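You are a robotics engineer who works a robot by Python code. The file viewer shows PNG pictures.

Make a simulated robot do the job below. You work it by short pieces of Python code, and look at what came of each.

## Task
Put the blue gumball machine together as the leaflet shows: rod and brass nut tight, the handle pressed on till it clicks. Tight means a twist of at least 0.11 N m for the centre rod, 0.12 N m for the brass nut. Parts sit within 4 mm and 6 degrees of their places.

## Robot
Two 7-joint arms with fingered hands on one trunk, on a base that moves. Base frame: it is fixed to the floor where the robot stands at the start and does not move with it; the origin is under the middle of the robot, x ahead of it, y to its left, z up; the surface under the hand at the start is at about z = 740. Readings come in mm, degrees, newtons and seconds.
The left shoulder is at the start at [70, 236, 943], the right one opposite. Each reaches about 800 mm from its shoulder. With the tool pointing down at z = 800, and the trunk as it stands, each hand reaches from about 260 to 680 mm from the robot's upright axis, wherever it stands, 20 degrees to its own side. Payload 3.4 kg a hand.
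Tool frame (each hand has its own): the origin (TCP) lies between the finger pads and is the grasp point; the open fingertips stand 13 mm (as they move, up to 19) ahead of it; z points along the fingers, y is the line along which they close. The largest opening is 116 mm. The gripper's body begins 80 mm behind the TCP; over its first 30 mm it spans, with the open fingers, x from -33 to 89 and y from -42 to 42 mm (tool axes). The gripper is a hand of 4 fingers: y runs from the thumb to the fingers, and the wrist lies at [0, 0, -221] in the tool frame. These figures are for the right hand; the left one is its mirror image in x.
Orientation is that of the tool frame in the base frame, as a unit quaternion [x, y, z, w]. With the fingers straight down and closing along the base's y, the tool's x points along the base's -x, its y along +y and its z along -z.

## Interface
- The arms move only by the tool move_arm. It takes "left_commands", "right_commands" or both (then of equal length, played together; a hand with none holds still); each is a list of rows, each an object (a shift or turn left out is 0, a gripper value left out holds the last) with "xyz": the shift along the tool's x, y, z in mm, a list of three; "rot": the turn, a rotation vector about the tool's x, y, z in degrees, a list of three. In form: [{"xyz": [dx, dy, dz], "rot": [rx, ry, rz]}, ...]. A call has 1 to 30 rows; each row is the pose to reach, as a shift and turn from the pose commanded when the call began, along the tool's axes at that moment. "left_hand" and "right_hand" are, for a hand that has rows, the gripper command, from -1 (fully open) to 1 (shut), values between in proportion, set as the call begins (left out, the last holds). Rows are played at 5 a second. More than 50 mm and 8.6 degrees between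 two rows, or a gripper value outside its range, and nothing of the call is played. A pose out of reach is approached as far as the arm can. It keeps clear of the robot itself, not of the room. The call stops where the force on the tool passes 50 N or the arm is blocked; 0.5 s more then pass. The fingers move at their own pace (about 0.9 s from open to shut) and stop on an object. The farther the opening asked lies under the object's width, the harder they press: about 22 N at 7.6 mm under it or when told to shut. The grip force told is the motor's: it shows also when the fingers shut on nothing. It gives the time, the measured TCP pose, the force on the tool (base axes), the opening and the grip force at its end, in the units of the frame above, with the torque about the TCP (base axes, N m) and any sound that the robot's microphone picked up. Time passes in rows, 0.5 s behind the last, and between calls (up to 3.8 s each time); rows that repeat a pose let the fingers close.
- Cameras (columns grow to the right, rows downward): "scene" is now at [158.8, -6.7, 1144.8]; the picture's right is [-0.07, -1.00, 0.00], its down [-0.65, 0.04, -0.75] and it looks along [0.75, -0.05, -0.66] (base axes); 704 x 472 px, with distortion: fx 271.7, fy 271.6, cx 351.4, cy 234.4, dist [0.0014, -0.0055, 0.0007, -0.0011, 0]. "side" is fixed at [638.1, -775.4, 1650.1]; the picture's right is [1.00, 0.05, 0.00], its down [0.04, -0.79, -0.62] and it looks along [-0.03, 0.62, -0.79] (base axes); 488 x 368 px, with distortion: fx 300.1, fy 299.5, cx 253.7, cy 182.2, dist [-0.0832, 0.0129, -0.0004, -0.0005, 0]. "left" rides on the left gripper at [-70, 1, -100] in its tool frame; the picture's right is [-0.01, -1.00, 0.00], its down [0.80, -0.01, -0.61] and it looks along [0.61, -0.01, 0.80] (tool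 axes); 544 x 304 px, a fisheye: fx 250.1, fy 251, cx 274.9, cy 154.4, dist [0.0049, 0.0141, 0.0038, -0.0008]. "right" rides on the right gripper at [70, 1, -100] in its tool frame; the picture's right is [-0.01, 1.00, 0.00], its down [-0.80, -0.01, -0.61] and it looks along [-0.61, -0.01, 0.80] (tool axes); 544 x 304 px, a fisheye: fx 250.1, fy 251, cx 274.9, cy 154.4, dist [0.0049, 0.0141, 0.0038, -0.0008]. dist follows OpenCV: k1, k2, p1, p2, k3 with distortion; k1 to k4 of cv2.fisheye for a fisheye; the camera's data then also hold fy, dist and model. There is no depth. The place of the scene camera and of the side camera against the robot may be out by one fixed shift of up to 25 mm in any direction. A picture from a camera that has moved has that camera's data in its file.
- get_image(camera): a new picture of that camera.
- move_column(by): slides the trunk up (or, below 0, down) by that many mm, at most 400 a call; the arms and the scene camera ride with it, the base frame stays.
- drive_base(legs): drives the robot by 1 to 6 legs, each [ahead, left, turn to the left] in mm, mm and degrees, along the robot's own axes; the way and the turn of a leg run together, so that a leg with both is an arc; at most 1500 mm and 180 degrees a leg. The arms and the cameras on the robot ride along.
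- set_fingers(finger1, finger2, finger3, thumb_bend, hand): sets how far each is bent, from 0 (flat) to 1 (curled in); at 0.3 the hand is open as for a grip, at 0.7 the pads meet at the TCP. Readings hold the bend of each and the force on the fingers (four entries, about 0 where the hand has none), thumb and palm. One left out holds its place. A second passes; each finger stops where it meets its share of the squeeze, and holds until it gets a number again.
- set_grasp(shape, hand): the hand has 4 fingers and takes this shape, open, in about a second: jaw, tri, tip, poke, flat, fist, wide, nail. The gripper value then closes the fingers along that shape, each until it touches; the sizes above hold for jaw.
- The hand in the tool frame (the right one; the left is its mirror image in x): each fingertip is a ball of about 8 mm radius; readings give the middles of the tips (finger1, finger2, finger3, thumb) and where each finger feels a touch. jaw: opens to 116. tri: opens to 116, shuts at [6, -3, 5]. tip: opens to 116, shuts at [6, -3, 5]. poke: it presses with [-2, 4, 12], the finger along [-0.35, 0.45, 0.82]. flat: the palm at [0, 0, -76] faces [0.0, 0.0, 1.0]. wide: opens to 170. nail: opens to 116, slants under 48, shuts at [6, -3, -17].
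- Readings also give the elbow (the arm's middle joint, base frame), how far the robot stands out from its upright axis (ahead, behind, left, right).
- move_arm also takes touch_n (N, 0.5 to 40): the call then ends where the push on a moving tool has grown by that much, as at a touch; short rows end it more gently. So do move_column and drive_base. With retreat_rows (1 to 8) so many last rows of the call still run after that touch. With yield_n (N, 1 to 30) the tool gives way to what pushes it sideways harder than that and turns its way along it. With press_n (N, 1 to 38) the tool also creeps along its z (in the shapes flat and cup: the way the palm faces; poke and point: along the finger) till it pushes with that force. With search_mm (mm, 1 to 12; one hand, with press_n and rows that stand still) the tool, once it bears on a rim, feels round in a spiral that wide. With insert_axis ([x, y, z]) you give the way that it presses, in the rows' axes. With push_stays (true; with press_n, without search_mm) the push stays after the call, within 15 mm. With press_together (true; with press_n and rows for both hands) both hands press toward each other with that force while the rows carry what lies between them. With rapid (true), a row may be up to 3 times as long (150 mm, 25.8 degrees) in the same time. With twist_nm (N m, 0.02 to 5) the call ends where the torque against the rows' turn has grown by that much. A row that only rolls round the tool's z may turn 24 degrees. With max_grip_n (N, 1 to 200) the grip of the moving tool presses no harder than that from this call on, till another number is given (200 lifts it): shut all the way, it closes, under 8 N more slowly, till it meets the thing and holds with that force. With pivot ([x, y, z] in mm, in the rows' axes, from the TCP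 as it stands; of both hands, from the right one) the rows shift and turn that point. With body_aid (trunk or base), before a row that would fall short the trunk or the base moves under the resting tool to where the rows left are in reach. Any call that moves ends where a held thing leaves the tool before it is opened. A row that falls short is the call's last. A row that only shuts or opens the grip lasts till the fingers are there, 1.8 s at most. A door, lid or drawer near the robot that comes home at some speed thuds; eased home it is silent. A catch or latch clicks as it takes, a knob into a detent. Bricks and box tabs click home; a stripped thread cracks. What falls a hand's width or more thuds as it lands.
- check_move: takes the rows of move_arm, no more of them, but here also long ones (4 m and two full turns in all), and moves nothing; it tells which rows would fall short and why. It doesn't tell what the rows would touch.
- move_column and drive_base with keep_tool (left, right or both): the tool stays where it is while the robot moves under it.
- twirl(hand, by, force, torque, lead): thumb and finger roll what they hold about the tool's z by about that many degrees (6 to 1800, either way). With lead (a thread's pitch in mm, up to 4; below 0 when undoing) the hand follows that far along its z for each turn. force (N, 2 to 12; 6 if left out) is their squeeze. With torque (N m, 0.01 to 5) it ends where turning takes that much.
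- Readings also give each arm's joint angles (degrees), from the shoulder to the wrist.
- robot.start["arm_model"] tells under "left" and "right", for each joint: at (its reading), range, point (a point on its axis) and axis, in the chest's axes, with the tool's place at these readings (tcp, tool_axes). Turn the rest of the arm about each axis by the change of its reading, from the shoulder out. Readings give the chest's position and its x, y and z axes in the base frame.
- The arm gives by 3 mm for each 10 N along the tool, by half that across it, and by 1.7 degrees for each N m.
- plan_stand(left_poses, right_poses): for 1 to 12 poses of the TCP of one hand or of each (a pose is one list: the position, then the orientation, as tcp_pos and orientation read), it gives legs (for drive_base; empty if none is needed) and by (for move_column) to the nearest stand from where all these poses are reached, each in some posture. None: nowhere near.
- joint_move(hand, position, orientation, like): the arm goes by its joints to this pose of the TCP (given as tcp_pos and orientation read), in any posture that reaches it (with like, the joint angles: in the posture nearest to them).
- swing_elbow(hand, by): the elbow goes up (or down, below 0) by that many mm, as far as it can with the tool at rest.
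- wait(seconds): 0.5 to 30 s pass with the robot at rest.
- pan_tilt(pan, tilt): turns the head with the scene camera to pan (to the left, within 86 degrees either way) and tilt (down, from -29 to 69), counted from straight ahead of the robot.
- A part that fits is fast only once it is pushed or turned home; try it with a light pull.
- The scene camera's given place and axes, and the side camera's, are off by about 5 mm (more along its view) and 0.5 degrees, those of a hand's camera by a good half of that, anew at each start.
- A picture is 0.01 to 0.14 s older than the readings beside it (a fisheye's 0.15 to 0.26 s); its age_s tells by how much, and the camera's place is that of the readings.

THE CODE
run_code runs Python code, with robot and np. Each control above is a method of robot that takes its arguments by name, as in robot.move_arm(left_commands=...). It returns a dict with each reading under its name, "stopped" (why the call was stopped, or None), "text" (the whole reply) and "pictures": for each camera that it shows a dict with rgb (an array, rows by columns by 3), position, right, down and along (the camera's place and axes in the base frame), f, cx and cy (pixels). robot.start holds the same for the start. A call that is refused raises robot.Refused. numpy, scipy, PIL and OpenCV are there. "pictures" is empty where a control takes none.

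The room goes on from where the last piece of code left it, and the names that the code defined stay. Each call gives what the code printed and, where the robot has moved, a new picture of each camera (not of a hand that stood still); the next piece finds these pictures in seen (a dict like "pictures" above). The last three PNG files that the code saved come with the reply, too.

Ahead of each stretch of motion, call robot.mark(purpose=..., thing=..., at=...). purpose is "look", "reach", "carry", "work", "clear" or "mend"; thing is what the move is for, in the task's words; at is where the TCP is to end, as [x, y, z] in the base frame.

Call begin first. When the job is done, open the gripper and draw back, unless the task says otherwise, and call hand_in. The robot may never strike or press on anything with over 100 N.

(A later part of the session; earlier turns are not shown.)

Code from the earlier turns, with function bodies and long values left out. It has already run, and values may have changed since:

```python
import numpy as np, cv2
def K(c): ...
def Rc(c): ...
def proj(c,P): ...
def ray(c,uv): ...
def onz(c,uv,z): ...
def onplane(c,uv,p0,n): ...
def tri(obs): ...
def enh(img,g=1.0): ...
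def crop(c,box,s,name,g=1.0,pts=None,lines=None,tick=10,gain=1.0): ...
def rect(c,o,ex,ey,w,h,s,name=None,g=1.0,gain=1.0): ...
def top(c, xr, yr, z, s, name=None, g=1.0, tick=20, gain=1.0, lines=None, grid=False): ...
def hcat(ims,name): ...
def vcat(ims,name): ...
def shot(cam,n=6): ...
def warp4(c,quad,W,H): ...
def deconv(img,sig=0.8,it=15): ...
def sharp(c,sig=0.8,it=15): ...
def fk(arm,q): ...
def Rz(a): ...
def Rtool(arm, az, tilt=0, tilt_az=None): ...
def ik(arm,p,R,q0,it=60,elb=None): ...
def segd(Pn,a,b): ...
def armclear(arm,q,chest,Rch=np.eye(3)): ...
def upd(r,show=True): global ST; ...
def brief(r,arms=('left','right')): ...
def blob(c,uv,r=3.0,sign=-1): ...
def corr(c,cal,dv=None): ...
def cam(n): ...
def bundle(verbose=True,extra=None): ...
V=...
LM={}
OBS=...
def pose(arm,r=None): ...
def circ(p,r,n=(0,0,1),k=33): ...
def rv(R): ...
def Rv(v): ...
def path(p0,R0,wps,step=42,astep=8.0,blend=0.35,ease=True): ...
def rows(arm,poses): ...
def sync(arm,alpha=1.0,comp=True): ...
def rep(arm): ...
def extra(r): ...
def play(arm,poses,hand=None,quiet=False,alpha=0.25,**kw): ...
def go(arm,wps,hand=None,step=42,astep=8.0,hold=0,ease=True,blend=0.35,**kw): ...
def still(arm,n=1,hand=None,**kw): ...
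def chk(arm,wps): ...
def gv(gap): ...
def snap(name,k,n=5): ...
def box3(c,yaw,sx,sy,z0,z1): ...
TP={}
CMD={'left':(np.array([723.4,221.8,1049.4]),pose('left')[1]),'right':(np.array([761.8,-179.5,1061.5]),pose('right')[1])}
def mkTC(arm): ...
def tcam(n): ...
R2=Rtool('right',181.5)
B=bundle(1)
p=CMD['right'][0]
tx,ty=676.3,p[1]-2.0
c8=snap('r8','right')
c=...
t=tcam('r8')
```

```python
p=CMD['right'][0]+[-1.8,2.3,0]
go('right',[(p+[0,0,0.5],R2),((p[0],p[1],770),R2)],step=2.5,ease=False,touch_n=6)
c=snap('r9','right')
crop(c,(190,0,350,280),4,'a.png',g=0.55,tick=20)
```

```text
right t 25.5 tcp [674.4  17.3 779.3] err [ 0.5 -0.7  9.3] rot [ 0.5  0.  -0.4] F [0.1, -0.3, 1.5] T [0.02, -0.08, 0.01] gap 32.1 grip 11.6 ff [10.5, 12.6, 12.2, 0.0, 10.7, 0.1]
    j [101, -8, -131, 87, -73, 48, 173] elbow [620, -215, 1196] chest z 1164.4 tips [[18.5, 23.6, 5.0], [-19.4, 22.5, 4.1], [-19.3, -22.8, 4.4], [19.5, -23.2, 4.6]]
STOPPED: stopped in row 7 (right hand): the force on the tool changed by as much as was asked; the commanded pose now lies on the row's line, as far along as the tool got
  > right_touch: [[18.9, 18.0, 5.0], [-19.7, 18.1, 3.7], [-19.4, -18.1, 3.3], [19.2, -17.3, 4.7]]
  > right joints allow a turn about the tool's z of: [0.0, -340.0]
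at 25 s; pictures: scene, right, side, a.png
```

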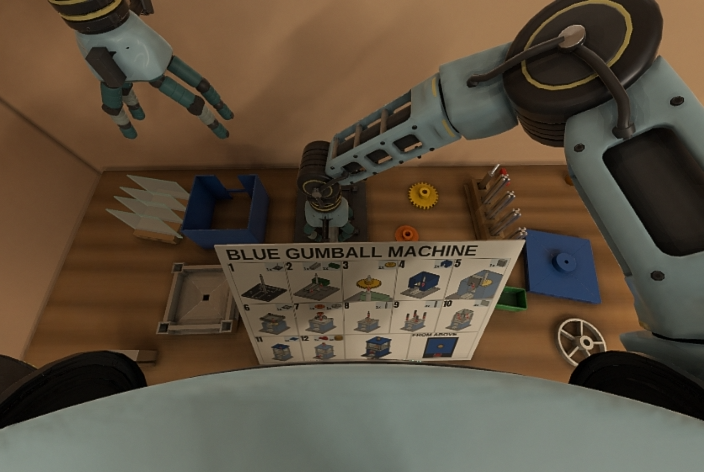

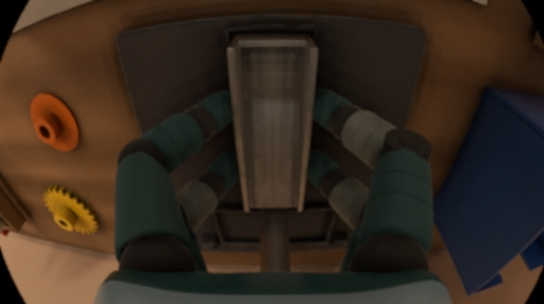

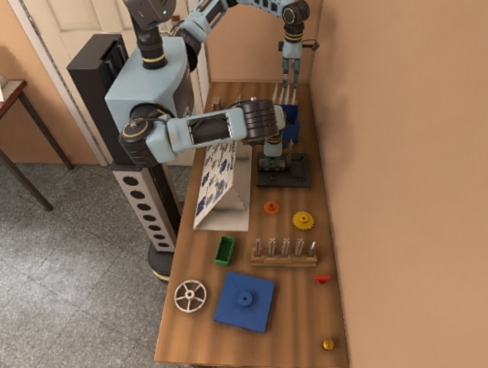

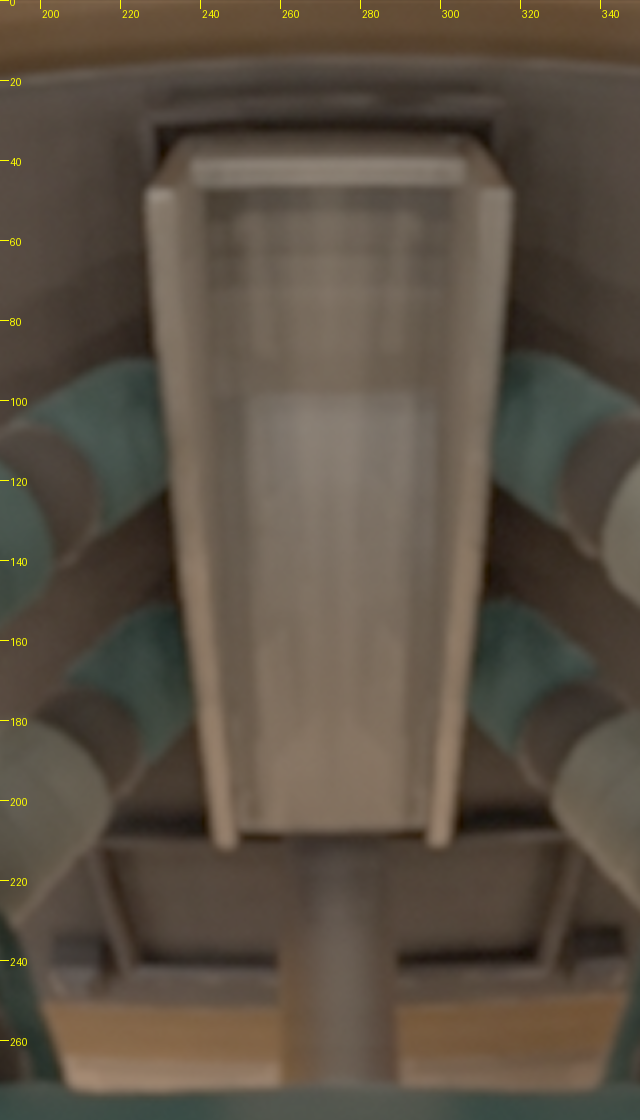

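```python
p=CMD['right'][0]
go('right',[((p[0],p[1],770),CMD['right'][1])],step=2,ease=False,touch_n=15)
c=snap('r10','right')
crop(c,(190,0,350,280),4,'a.png',g=0.55,tick=20)
```

```text
right t 27.2 tcp [674.8  17.3 777.3] err [0.4 0.  7.3] rot [-0.2  0.1  0. ] F [0.1, 0.4, 1.1] T [-0.02, -0.05, -0.01] gap 32.1 grip 11.9 ff [11.7, 12.2, 12.0, 0.0, 11.9, 0.0]
    j [100, -8, -131, 86, -73, 48, 173] elbow [620, -214, 1193] chest z 1164.3 tips [[18.5, 23.6, 5.0], [-19.4, 22.5, 4.1], [-19.3, -22.8, 4.4], [19.5, -23.2, 4.6]]
STOPPED: stopped in row 5 (right hand): the force on the tool changed by as much as was asked; the commanded pose now lies on the row's line, as far along as the tool got
  > right_touch: [[19.2, 17.8, 5.7], [-18.9, 18.9, 3.6], [-18.9, -18.3, 4.3], [18.8, -17.9, 3.6]]
  > right joints allow a turn about the tool's z of: [0.0, -340.0]
at 27 s; pictures: scene, side, a.png
```

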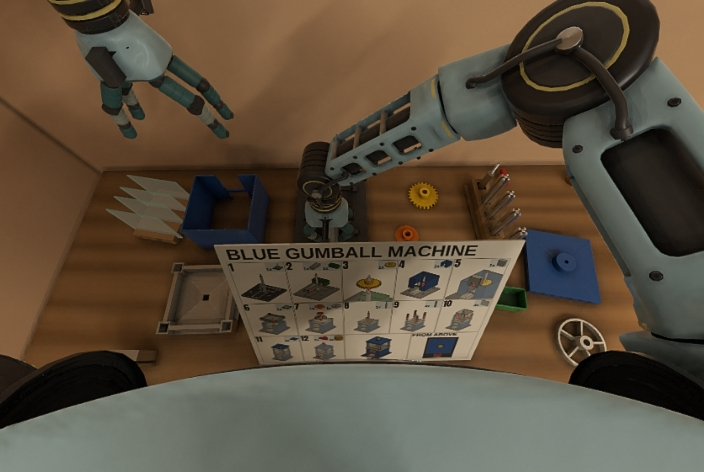

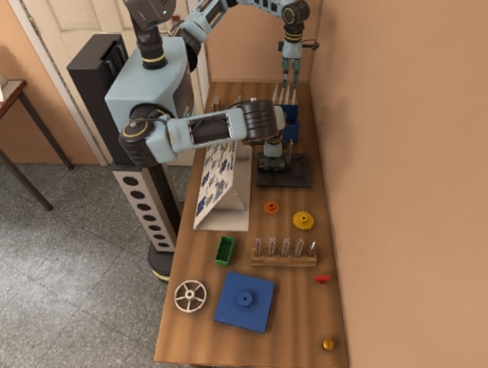

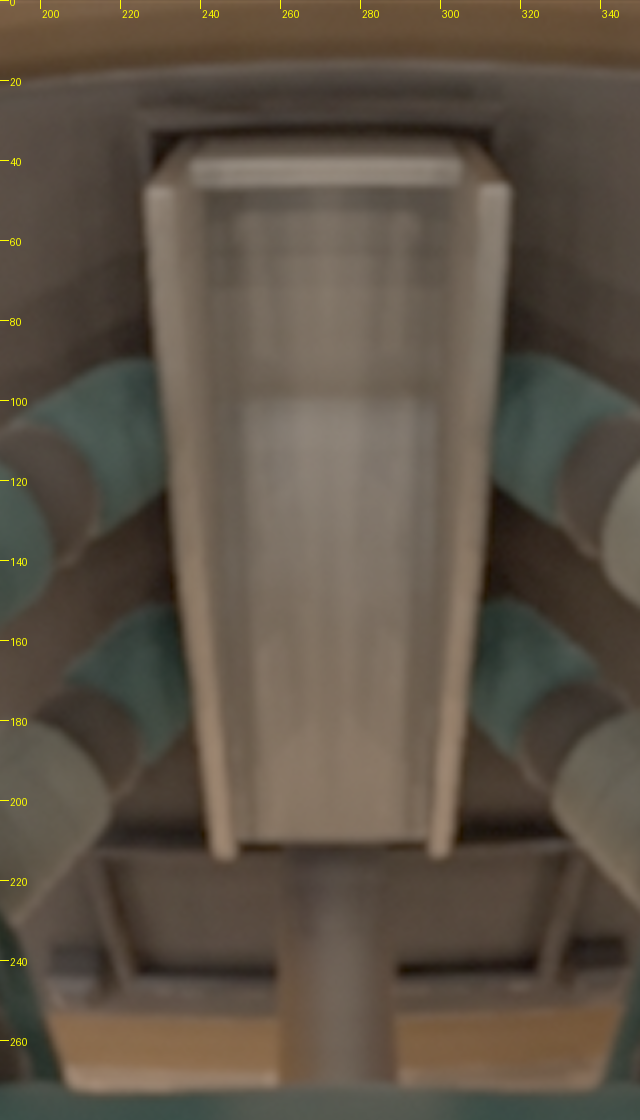

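```python
robot.mark(purpose='clear',thing='chute',at=[674,17,850])
p=CMD['right'][0]
still('right',2,hand=gv(52),quiet=True)
go('right',[((672,15,860),R2)],hold=1)
c=snap('r11','right')
top(c,(600,840),(-85,120),757,4.5,'a.png',g=0.55,tick=20,grid=True)
print(tri([(cam('s0'),(529.5,247.7)),(cam('s3'),(525.3,288)),(cam('d'),(227.7,261.7)),(cam('r3'),(468.5,177.5))]))
print(tri([(cam('s0'),(538.7,261.7)),(cam('s3'),(526.5,308.5)),(cam('d'),(214.7,259.3)),(cam('r3'),(487.5,177.5))]))
print(onz(cam('d'),[(233.7,237.5),(221.5,235.5),(227.7,261.7),(214.7,259.3)],773))
```

```text
> left_mean force: [0.18, -0.04, -0.1]
  > right_mean force: [0.33, -0.01, 0.59]
  > right joints allow a turn about the tool's z of: [0.0, -340.0]
right t 29.8 tcp [672.9  16.5 859.4] err [ 0.9  1.5 -0.6] rot [0.3 0.  0.2] F [0.0, 0.8, 1.1] T [0.06, 0.02, 0.0] gap 51.4 grip 0.0 ff [0.0, 0.0, 0.1, 0.1, 0.1, 0.1]
    j [111, -2, -124, 94, -68, 55, 172] elbow [612, -240, 1243] chest z 1164.5 tips [[18.8, 33.5, 5.6], [-18.5, 33.6, 5.4], [-19.2, -33.7, 4.4], [18.8, -34.2, 5.5]]
  > right joints allow a turn about the tool's z of: [0.0, -340.0]
(array([ 543.47, -399.17,  771.79]), [array([ 0.5, -0.2]), array([-0.7,  0.2]), array([-0.1,  0.5]), array([-0.3,  1.1])])
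(array([ 502.17, -392.6 ,  771.56]), [array([-0.1,  0.6]), array([ 0. , -0.3]), array([0.1, 0.3]), array([0.4, 0.8])])
[[ 554.84 -312.33  773.  ]
 [ 513.82 -307.23  773.  ]
 [ 543.72 -397.99  773.  ]
 [ 502.02 -392.34  773.  ]]
at 30 s; pictures: scene, right, side, a.png
```

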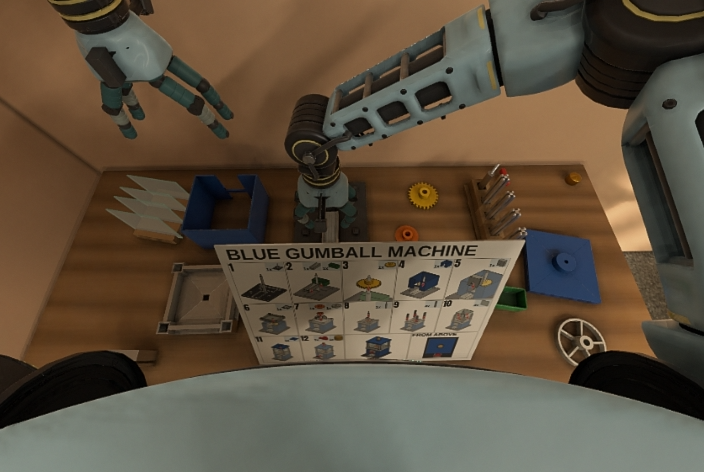

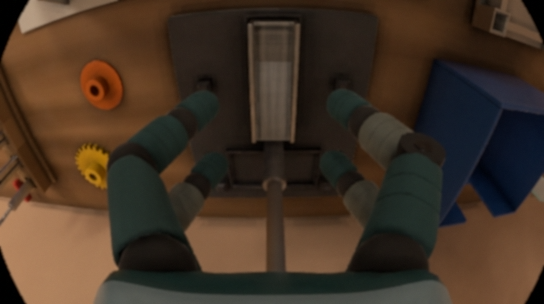

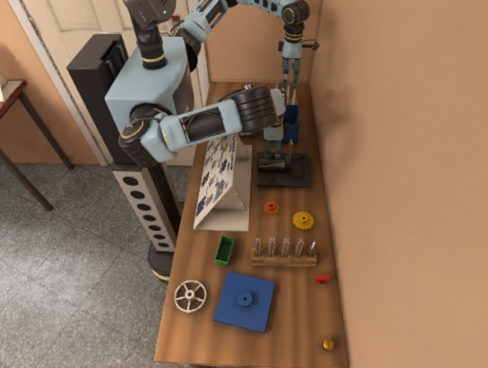

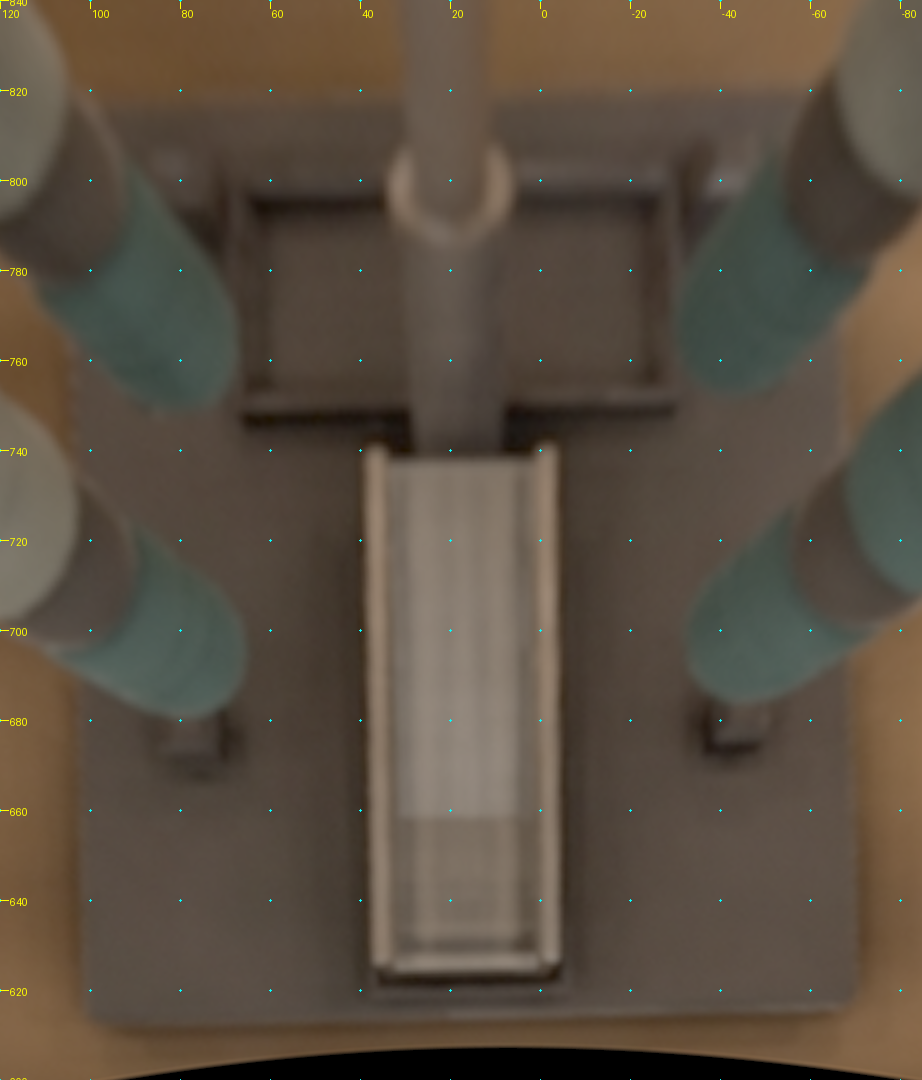

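```python
open('col.py','w').write('''
from scipy.spatial import cKDTree
def linepts(a,b,d=5): 
    a=np.array(a,float);b=np.array(b,float);return np.linspace(a,b,int(np.linalg.norm(b-a)/d)+2)
def boxpts(c,yaw,sx,sy,z0,z1,d=6):
    g=np.array(np.meshgrid(np.linspace(-sx/2,sx/2,int(sx/d)+2),np.linspace(-sy/2,sy/2,int(sy/d)+2),np.linspace(z0,z1,int((z1-z0)/d)+2))).reshape(3,-1).T
    m=(np.abs(g[:,0])>sx/2-.01)|(np.abs(g[:,1])>sy/2-.01)|(g[:,2]>z1-.01)
    return g[m]@Rz(yaw).T+[c[0],c[1],0]
def cylpts(c,r,z0,z1,d=5): return np.concatenate([circ([c[0],c[1],z],r,k=max(8,int(r*1.3))) for z in np.linspace(z0,z1,int((z1-z0)/d)+2)])
def quad(a,b,c,d,s=6):
    return np.concatenate([linepts(np.array(a)+(np.array(d)-a)*t,np.array(b)+(np.array(c)-b)*t,s) for t in np.linspace(0,1,int(max(np.linalg.norm(np.array(d)-a),np.linalg.norm(np.array(c)-b))/s)+2)])
def handsph(arm,gap):
    S=[];h=gap/2
    for sx in(-19,19):
        for sy in(-1,1):
            k=min(h+32,h*0.35+48) if gap<116 else h
            pts=[(sx,sy*(h+8),5),(sx,sy*(h+8+max(22-h*0.35,0)),-15),(sx,sy*max(k,40),-42),(sx,sy*28,-80)]
            for a,b,r in zip(pts[:-1],pts[1:],(8.5,10,11)): S+=[(*p,r) for p in linepts(a,b,8)]
    for z in (-90,-105,-120,-135,-150):
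        for x in(-23,0,23):
            for y in(-32,-11,11,32):S.append((x,y,z,11))
    for z in (-115,-135):
        for y in (-15,15):S.append((-36,y,z,11))
    for x,z in((62,-95),(79,-100),(72,-115),(55,-120),(60,-140),(42,-150)):
        for y in(-7,7):S.append((x,y,z,13))
    for z in(-170,-190):S.append((0,0,z,38))
    S.append((0,0,-221,56))
    S=np.array(S,float)
    if arm=='left':S[:,0]*=-1
    return S
def clear(arm,poses,gap,held=None,skip=()):
    S=handsph(arm,gap);out={}
    for n,Pn in ENV.items():
        if n in skip:continue
        T=cKDTree(Pn);best=(1e9,)
        for i,(p,R) in enumerate(poses):
            d=T.query(S[:,:3]@R.T+p)[0]-S[:,3];j=d.argmin()
            if d[j]<best[0]:best=(d[j],i,S[j,:3].round().tolist())
            if held is not None:
                d=T.query(held@R.T+p)[0]
                if d.min()<best[0]:best=(d.min(),i,'held')
        if best[0]<40:out[n]=(round(float(best[0])),)+best[1:]
    w=min(((892+(18-(S[:,:3]@R.T+p)[:,1])*0.025)-(S[:,:3]@R.T+p)[:,0]-S[:,3]).min() for p,R in poses)
    if w<40:out['wall']=round(float(w))
    print('clearance',len(poses),'rows',out)
def dense(ps,p0=None):
    o=[]
    for a,b in zip(ps[:-1],ps[1:]):
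        for t in(0,0.5): o.append((a[0]+(b[0]-a[0])*t,Rv(t*rv(b[1]@a[1].T))@a[1]))
    return o+[ps[-1]]
def test(arm,wps,gap,held=None,skip=(),start=None,reach=True,**kw):
    st=CMD[arm] if start is None else start
    ps=path(*st,wps,**kw);clear(arm,dense([st]+ps),gap,held,skip)
    if reach:
        if start is not None: ps=[st]+ps
        idx=np.unique(np.linspace(0,len(ps)-1,min(len(ps),30)).round().astype(int))
        print(robot.check_move(**{arm+'_commands':rows(arm,[ps[i] for i in idx])})['text'].split('fingertips')[0])
''')
exec(open('col.py').read())
ENV={'leaflet':np.concatenate([quad((395,147,742),(405,-273,742),(557,-269,1003),(545,151,1004)),quad((405,62,742),(578,66,742),(515,64,950),(515,64,950)),quad((412,-185,742),(585,-181,742),(521,-183,950),(521,-183,950))]),
'spindle':np.concatenate([cylpts((736.7,18.4),10,753,819),cylpts((736.7,18.4),6.5,819,898),cylpts((736.7,18.4),3,898,911)]),
'rackbase':boxpts((718,-361),1.8,215,45,740,785),
'rod':cylpts((801,-357),8,785,860),
'housing':boxpts((712.5,247),1.7,140,140,740,840),
'panes':boxpts((725,440),-5,110,125,740,860),
'lid':boxpts((604,-508),-10,150,150,740,772)}
for i,pp in enumerate([(760,-358.5),(718,-360.6),(675.7,-361.7),(634.2,-363.5)]): ENV['post%d'%i]=cylpts(pp,10,785,867)
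R3=Rtool('right',-97.7)
W=[((680,-120,915),Rtool('right',210)),((655,-330,925),Rtool('right',250)),((560,-375,905),R3),((548.4,-355.4,830),R3)]
test('right',W+[((548.4,-355.4,765),R3)],30)
R4=Rtool('right',-88.5)
test('right',[((797,20,780),R4)],5,start=(np.array([797,20,900.]),R4))
```

```text
clearance 33 rows {'leaflet': (30, 32, [0.0, 0.0, -221.0]), 'spindle': (32, 2, [-19.0, 23.0, 5.0]), 'rackbase': (8, 32, [-19.0, -42.0, -22.0]), 'lid': (39, 32, [19.0, -40.0, -15.0]), 'post3': (19, 27, [-19.0, -47.0, -42.0])}
every row is in reach
right 
clearance 11 rows {'spindle': (7, 10, [19.0, 40.0, -42.0]), 'wall': 39}
every row is in reach
right
at 30 s; pictures: scene, side
```

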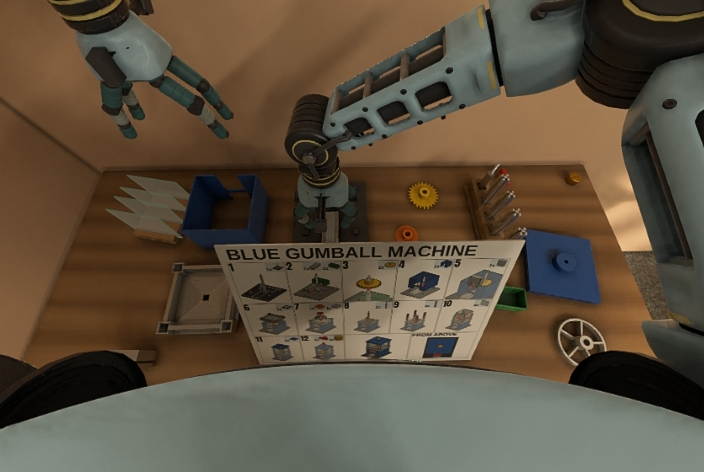

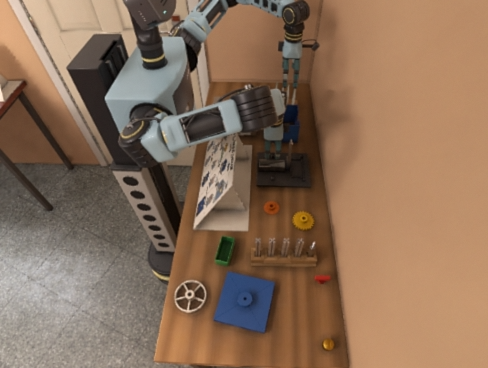

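```python
def sphl(S,p,R,c): 
    return [circ(q,r,q-c['position'],17) for q,r in zip(S[:,:3]@R.T+p,S[:,3])]
t=tcam('r11');S=handsph('right',51);S=S[(S[:,2]>-75)]
i1=crop(t,(80,60,470,304),2.2,None,g=0.7,lines=sphl(S[::2],np.zeros(3),np.eye(3),t),tick=20)
c=cam('s2');S=handsph('left',116)
i2=crop(c,(20,100,240,320),4,None,g=0.7,lines=sphl(S[::2],np.array([723,221.8,1049.4]),pose('left')[1],c),tick=20)
hcat([i1,i2],'a.png')
```

```text
at 30 s; pictures: a.png
```

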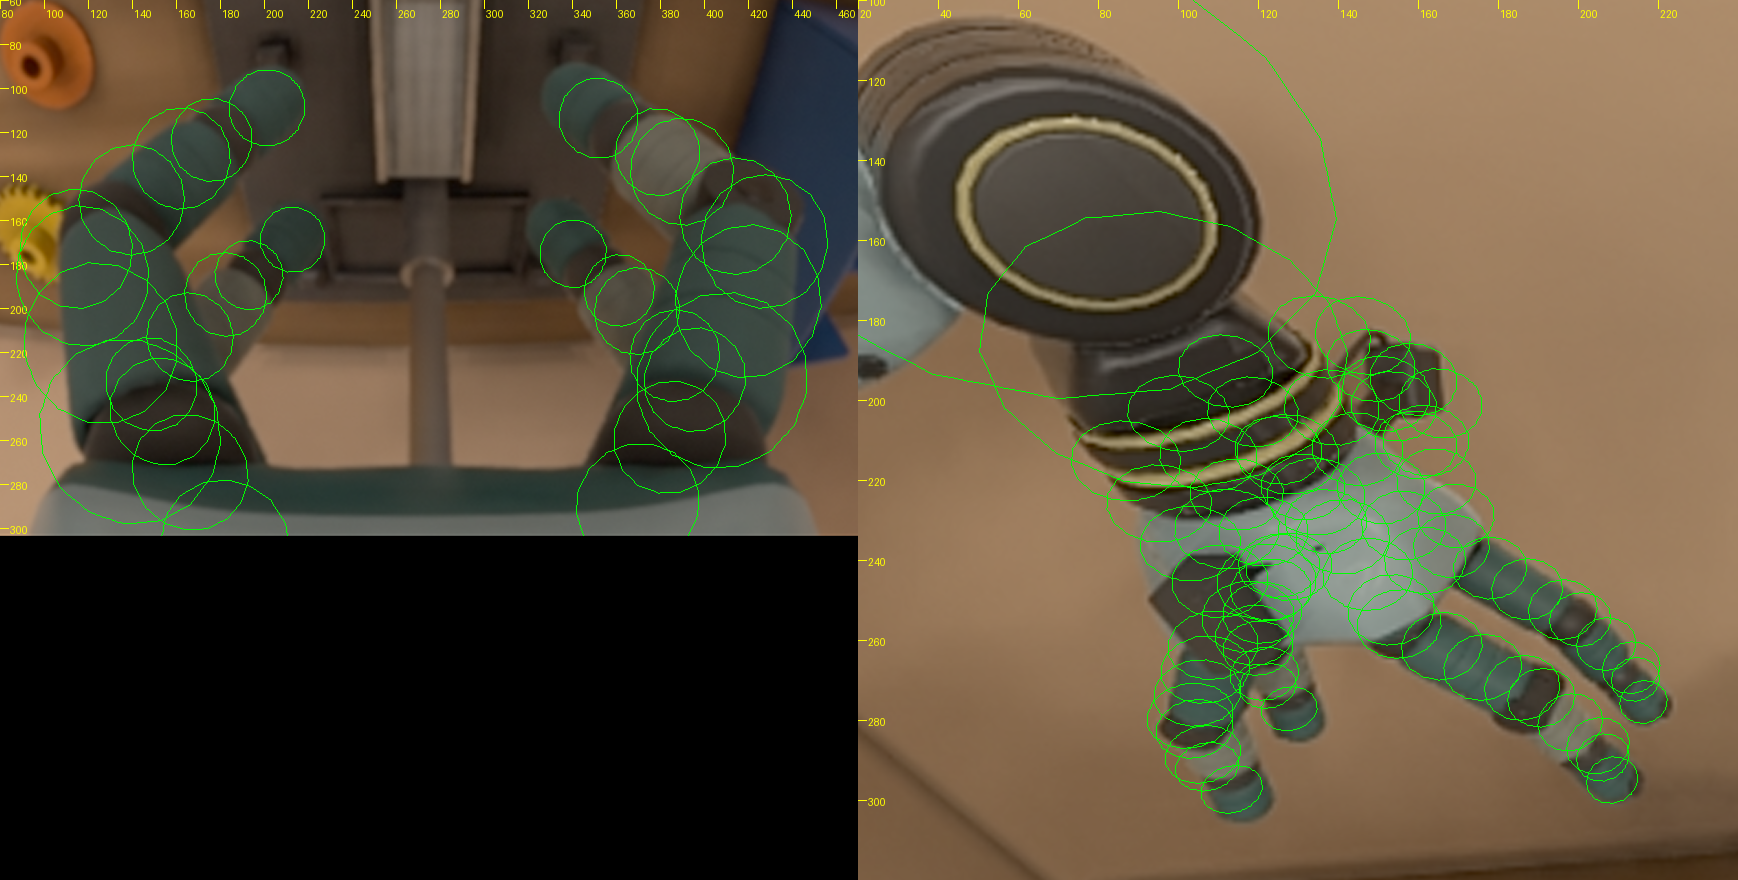

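```python
robot.mark(purpose='reach',thing='green coin box',at=[548,-355,765])
go('right',W,hand=gv(24),hold=1)
c=snap('r12','right')
crop(c,(150,0,420,230),4.5,'a.png',g=0.7,lines=box3((528.6,-352.6),-7.7,44,89,739,772),tick=20)
```

```text
right t 33.7 tcp [ 559.2 -371.2  883.5] err [ 10.8 -15.8  53.5] rot [ 0.2  0.5 -0.3] F [0.9, 0.1, -0.1] T [0.04, -0.01, 0.0] gap 24.4 grip 0.1 ff [0.0, 0.0, 0.1, 0.0, 0.0, 0.0]
    j [112, 106, -125, 144, -104, 87, 48] elbow [308, -544, 1128] chest z 1164.7 tips [[18.9, 19.5, 5.0], [-18.6, 20.3, 5.2], [-19.0, -19.0, 4.7], [18.9, -20.6, 4.1]]
  > right hand out of reach, approached as far as the arm can: row 13 (row 13: joint 4 at its end (1 is at the shoulder); short by 12.0 mm and 0.0 degrees)
  > right joints allow a turn about the tool's z of: [120.0, -220.0]
at 34 s; pictures: scene, right, side, a.png
```

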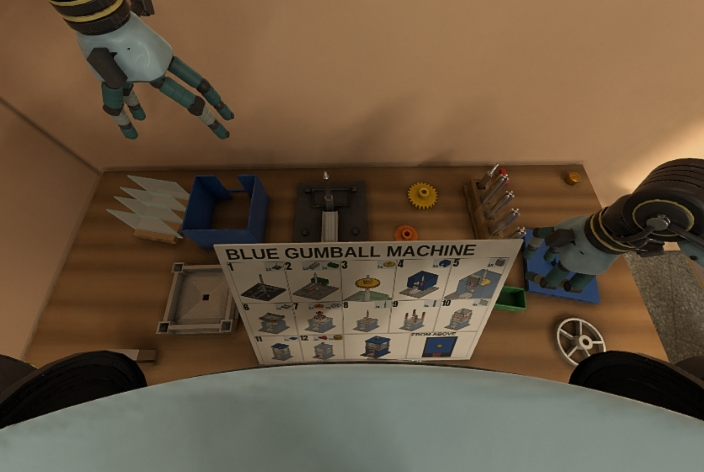

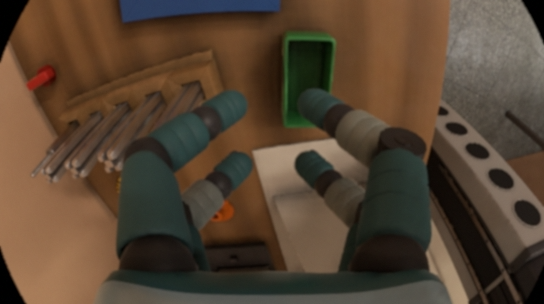

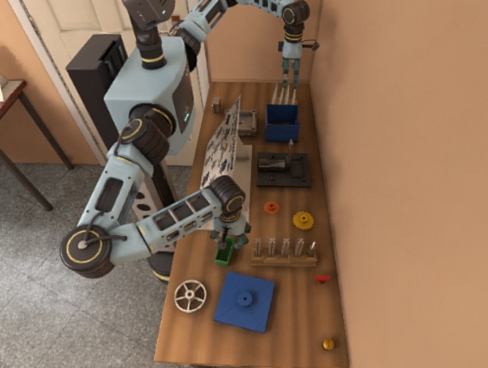

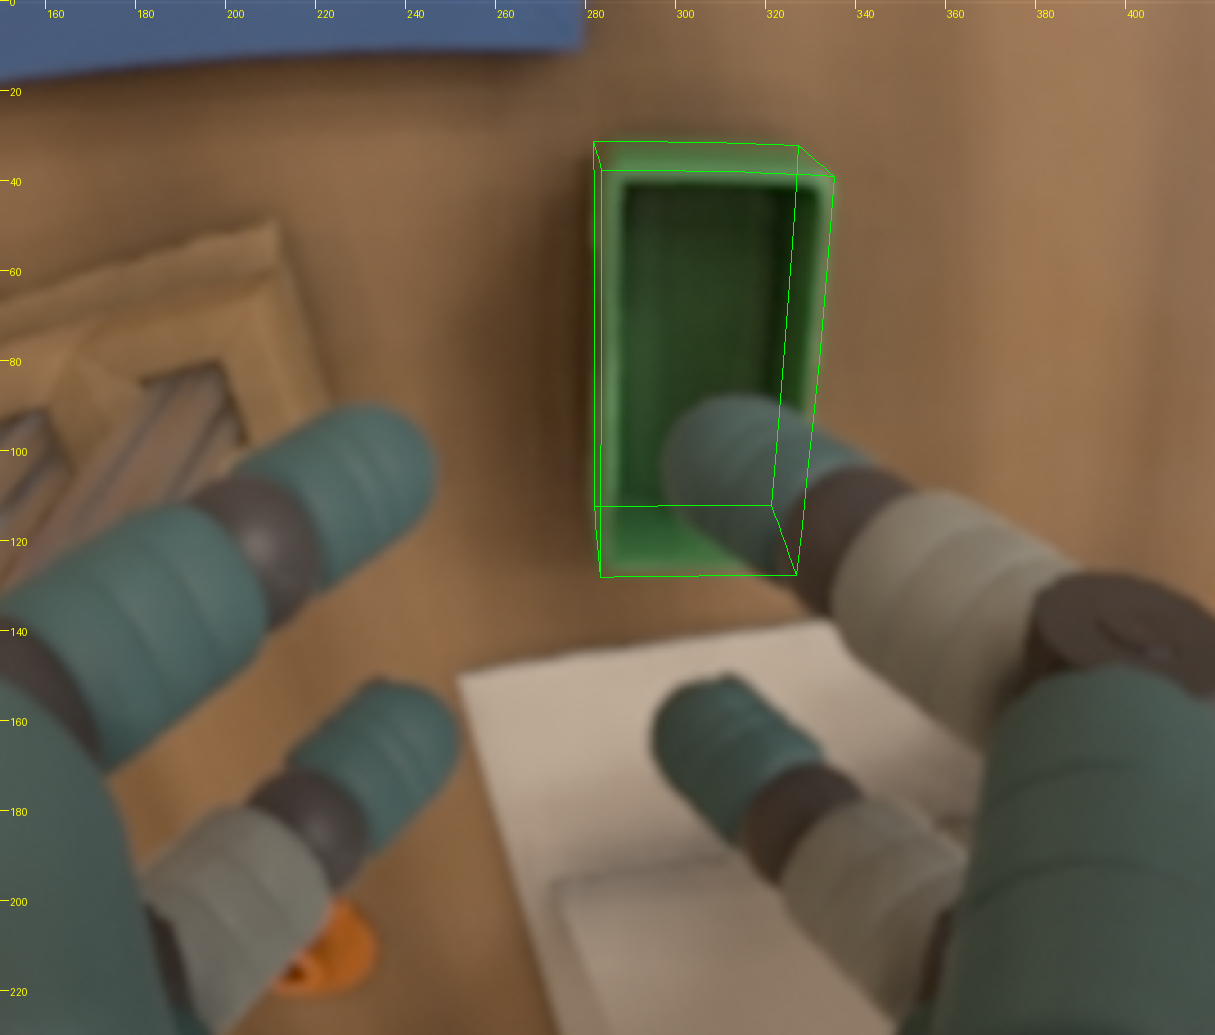

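```python
q=onz(c,[(286,39.5),(333.5,40),(285.5,126.5)],772);print(q)
pw=(q[0]+q[2])/2;print(pw)
go('right',[((556,-366,830),R3),((pw[0],pw[1],795),R3)],step=30,hold=1)
c=snap('r13','right')
crop(c,(170,0,420,250),4,'a.png',g=0.7,lines=box3((528.6,-353.6),-7.7,44,89,739,772),tick=20)
```

```text
[[ 542.7  -397.97  772.  ]
 [ 502.59 -393.11  772.  ]
 [ 554.07 -313.18  772.  ]]
[ 548.39 -355.57  772.  ]
right t 35.1 tcp [ 550.8 -355.3  793.2] err [ 2.4  0.3 -1.8] rot [ 0.1 -0.1  0.2] F [-0.1, 0.2, 0.5] T [-0.03, -0.03, 0.03] gap 24.4 grip 0.1 ff [0.1, 0.0, 0.0, 0.0, 0.1, 0.0]
    j [88, 95, -124, 139, -119, 67, 58] elbow [356, -549, 1145] chest z 1162.6 tips [[18.9, 19.5, 5.0], [-18.6, 20.3, 5.2], [-19.0, -19.0, 4.7], [18.9, -20.6, 4.1]]
  > right joints allow a turn about the tool's z of: [110.0, -230.0]
at 35 s; pictures: scene, right, side, a.png
```

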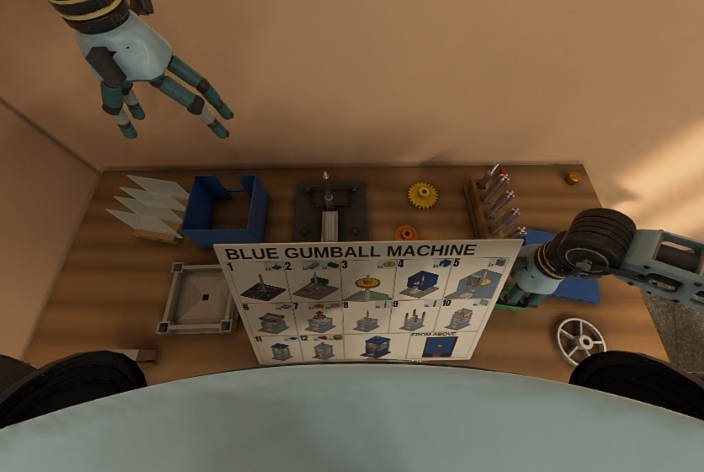

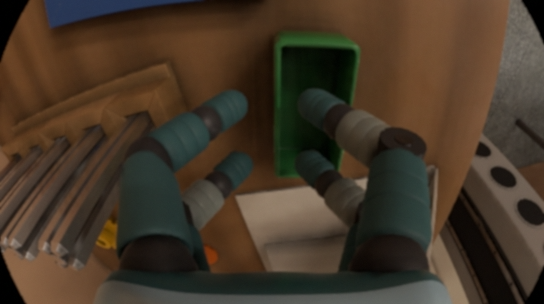

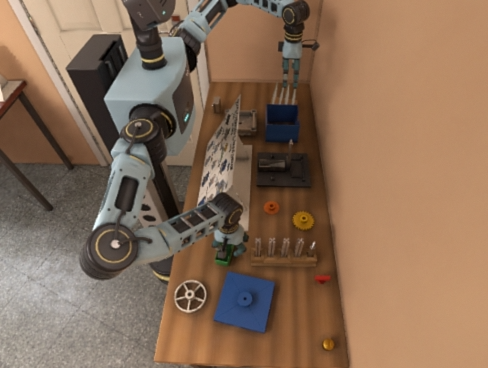

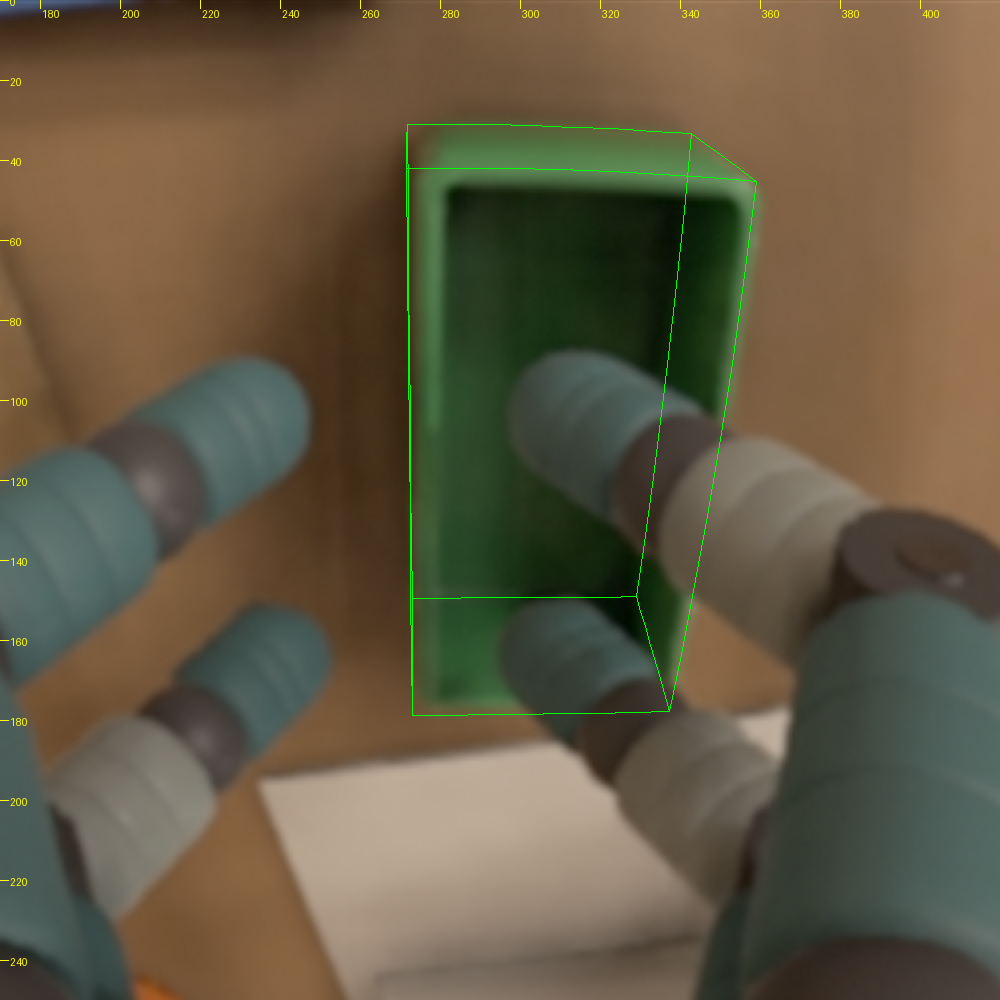

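```python
p=CMD['right'][0]+R3@[0,2.7,0]
go('right',[((p[0],p[1],765),R3)],step=18,quiet=True)
still('right',1,hand=1,max_grip_n=22)
c=snap('r14','right')
crop(c,(170,0,420,250),4,'a.png',g=0.7,tick=20)
```

```text
> right joints allow a turn about the tool's z of: [110.0, -230.0]
right t 37.9 tcp [ 548.6 -354.3  765.2] err [1.7 0.6 0.2] rot [0.1 0.  0.1] F [-0.1, -1.0, 0.3] T [-0.01, -0.01, -0.02] gap 1.8 grip 22.3 ff [19.6, 19.1, 19.9, 0.1, 19.2, 0.1]
    j [84, 91, -127, 136, -123, 62, 61] elbow [372, -553, 1144] chest z 1162.6 tips [[18.9, 5.9, 4.0], [-18.7, 5.6, 4.4], [-19.3, -5.6, 4.1], [19.2, -6.0, 2.6]]
  > left_mean force: [0.13, 0.01, -0.13]
  > right_mean force: [-0.04, 0.13, 0.24]
  > right_touch: [[17.5, 1.5, 4.6], [-19.1, 1.4, 3.6], [-18.9, -2.1, 4.1], [18.6, -1.9, 2.6]]
  > right joints allow a turn about the tool's z of: [110.0, -230.0]
at 38 s; pictures: scene, right, side, a.png
```

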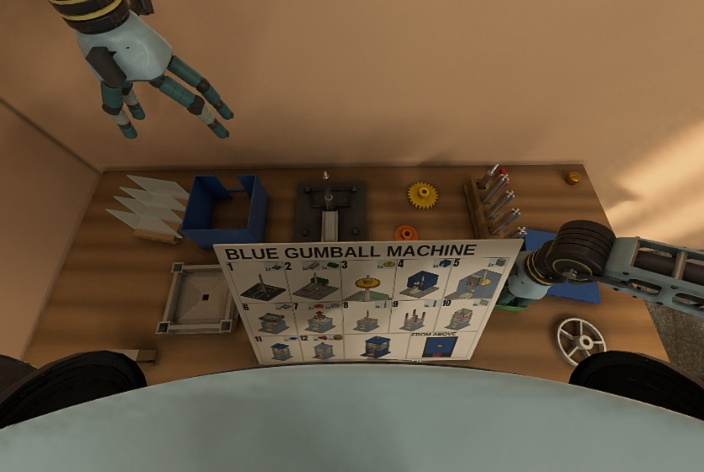

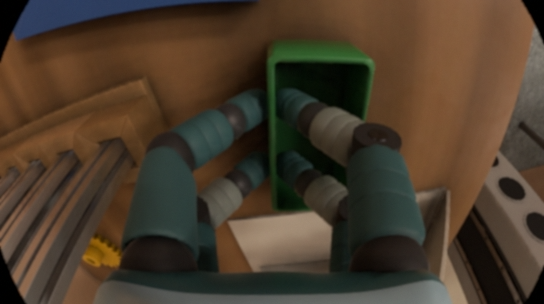

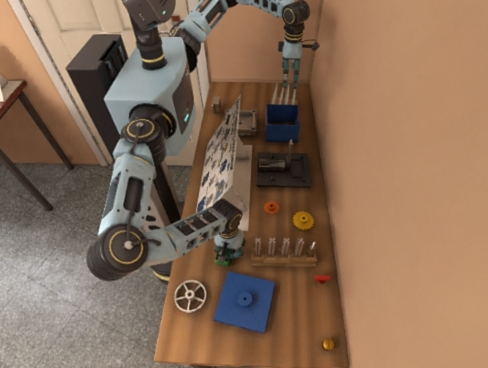

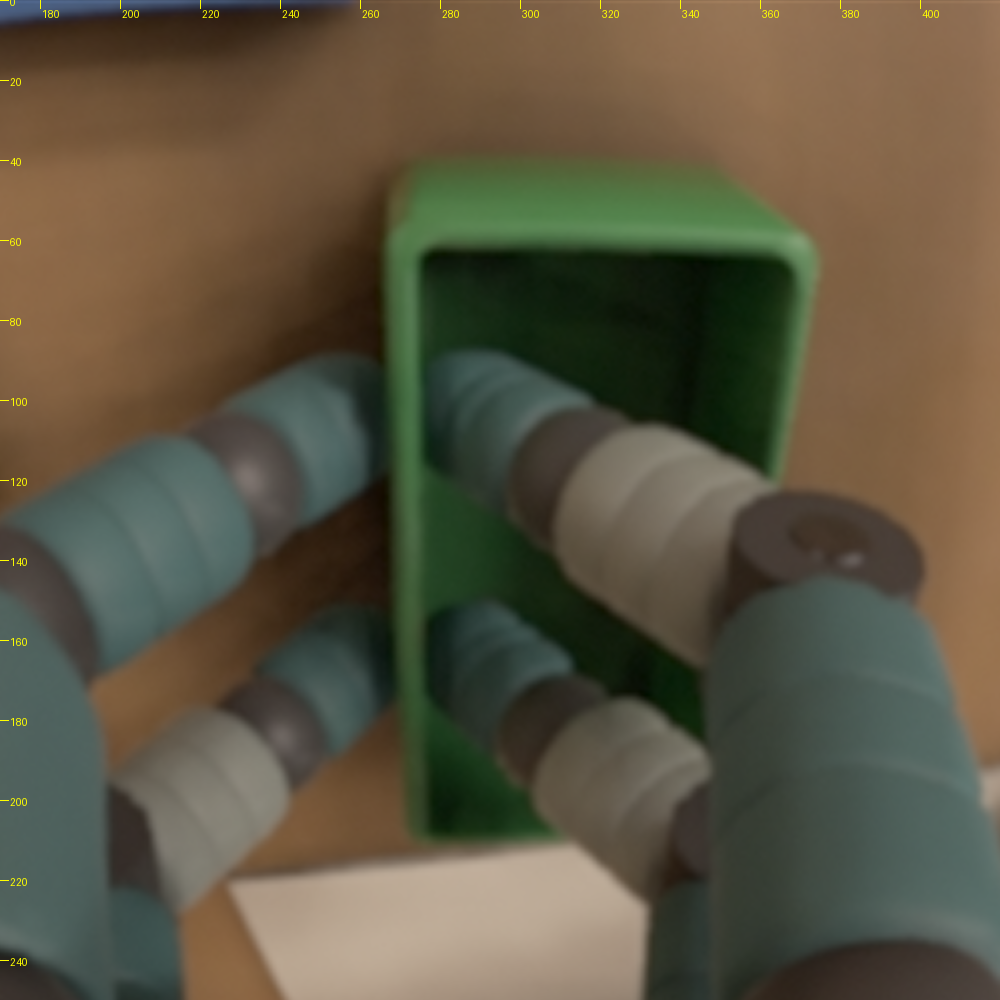

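```python
src=open('col.py').read().replace("    if reach:\n","    sh=np.array(ST['chest position'])+np.array(ST['chest axes']).T@[67.5,236*(1 if arm=='left' else -1),0]\n    dd=[np.linalg.norm(p+R@[0,0,-221]-sh) for p,R in ps];print('shoulder-wrist',round(min(dd)),round(max(dd)))\n    if reach:\n")
open('col.py','w').write(src);exec(src)
t=tcam('r14');print(onz(t,[(266.5,57),(375,59),(272,211)],-7))
held=boxpts((0,20.5),0,88,44,-7,27)
W=[((552,-362,810),R3),((570,-425,870),R3),((615,-430,935),R3),((720,-320,940),Rtool('right',-92)),((799,-60,885),R4),((799,20,815),R4)]
test('right',W,3,held,reach=False)
```

```text
[[ 46.48  -0.82  -7.  ]
 [ 47.19  42.36  -7.  ]
 [-41.38  -0.2   -7.  ]]
clearance 41 rows {'leaflet': (30, 0, [0.0, 0.0, -221.0]), 'spindle': (5, 37, [-19.0, 40.0, -42.0]), 'rackbase': (16, 0, [-19.0, -35.0, -28.0]), 'lid': (14, 3, 'held'), 'post3': (15, 5, [-19.0, -40.0, -42.0]), 'wall': 37}
shoulder-wrist 254 550
at 38 s; pictures: none, as the robot has not moved
```

```python
robot.mark(purpose='carry',thing='green coin box',at=[795.5,22,780])
W=[((552,-362,815),R3),((570,-425,875),R3),((615,-430,935),R3),((720,-320,940),Rtool('right',-92)),((801,-70,885),R4),((800,22,835),R4),((796.5,22,800),R4)]
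go('right',W,hold=2)
c=snap('r15','right')
crop(c,(170,0,450,280),4.5,'a.png',g=0.55,tick=20,lines=box3((774.5,19.4),1.5,48.5,95,753,760))
```

```text
right t 43.3 tcp [794.9  22.1 799.1] err [-1.6  0.1 -0.9] rot [-0.2 -0.   0. ] F [0.5, -0.3, -0.3] T [0.0, -0.04, -0.02] gap 1.9 grip 22.0 ff [19.7, 19.9, 20.2, 0.0, 19.3, 0.0]
    j [78, -7, -101, 50, -93, 76, 57] elbow [614, -215, 1100] chest z 1159.3 tips [[18.9, 5.9, 4.0], [-18.7, 5.6, 4.4], [-19.3, -5.6, 4.1], [19.2, -6.0, 2.6]]
  > left_mean force: [-0.09, 0.17, -0.18]
  > right_mean force: [0.05, 0.12, -0.41]
  > right_touch: [[19.3, 1.5, 4.6], [-19.2, 1.4, 4.3], [-18.6, -2.3, 3.8], [18.9, -1.3, 3.7]]
  > right joints allow a turn about the tool's z of: [110.0, -220.0]
at 43 s; pictures: scene, right, side, a.png
```

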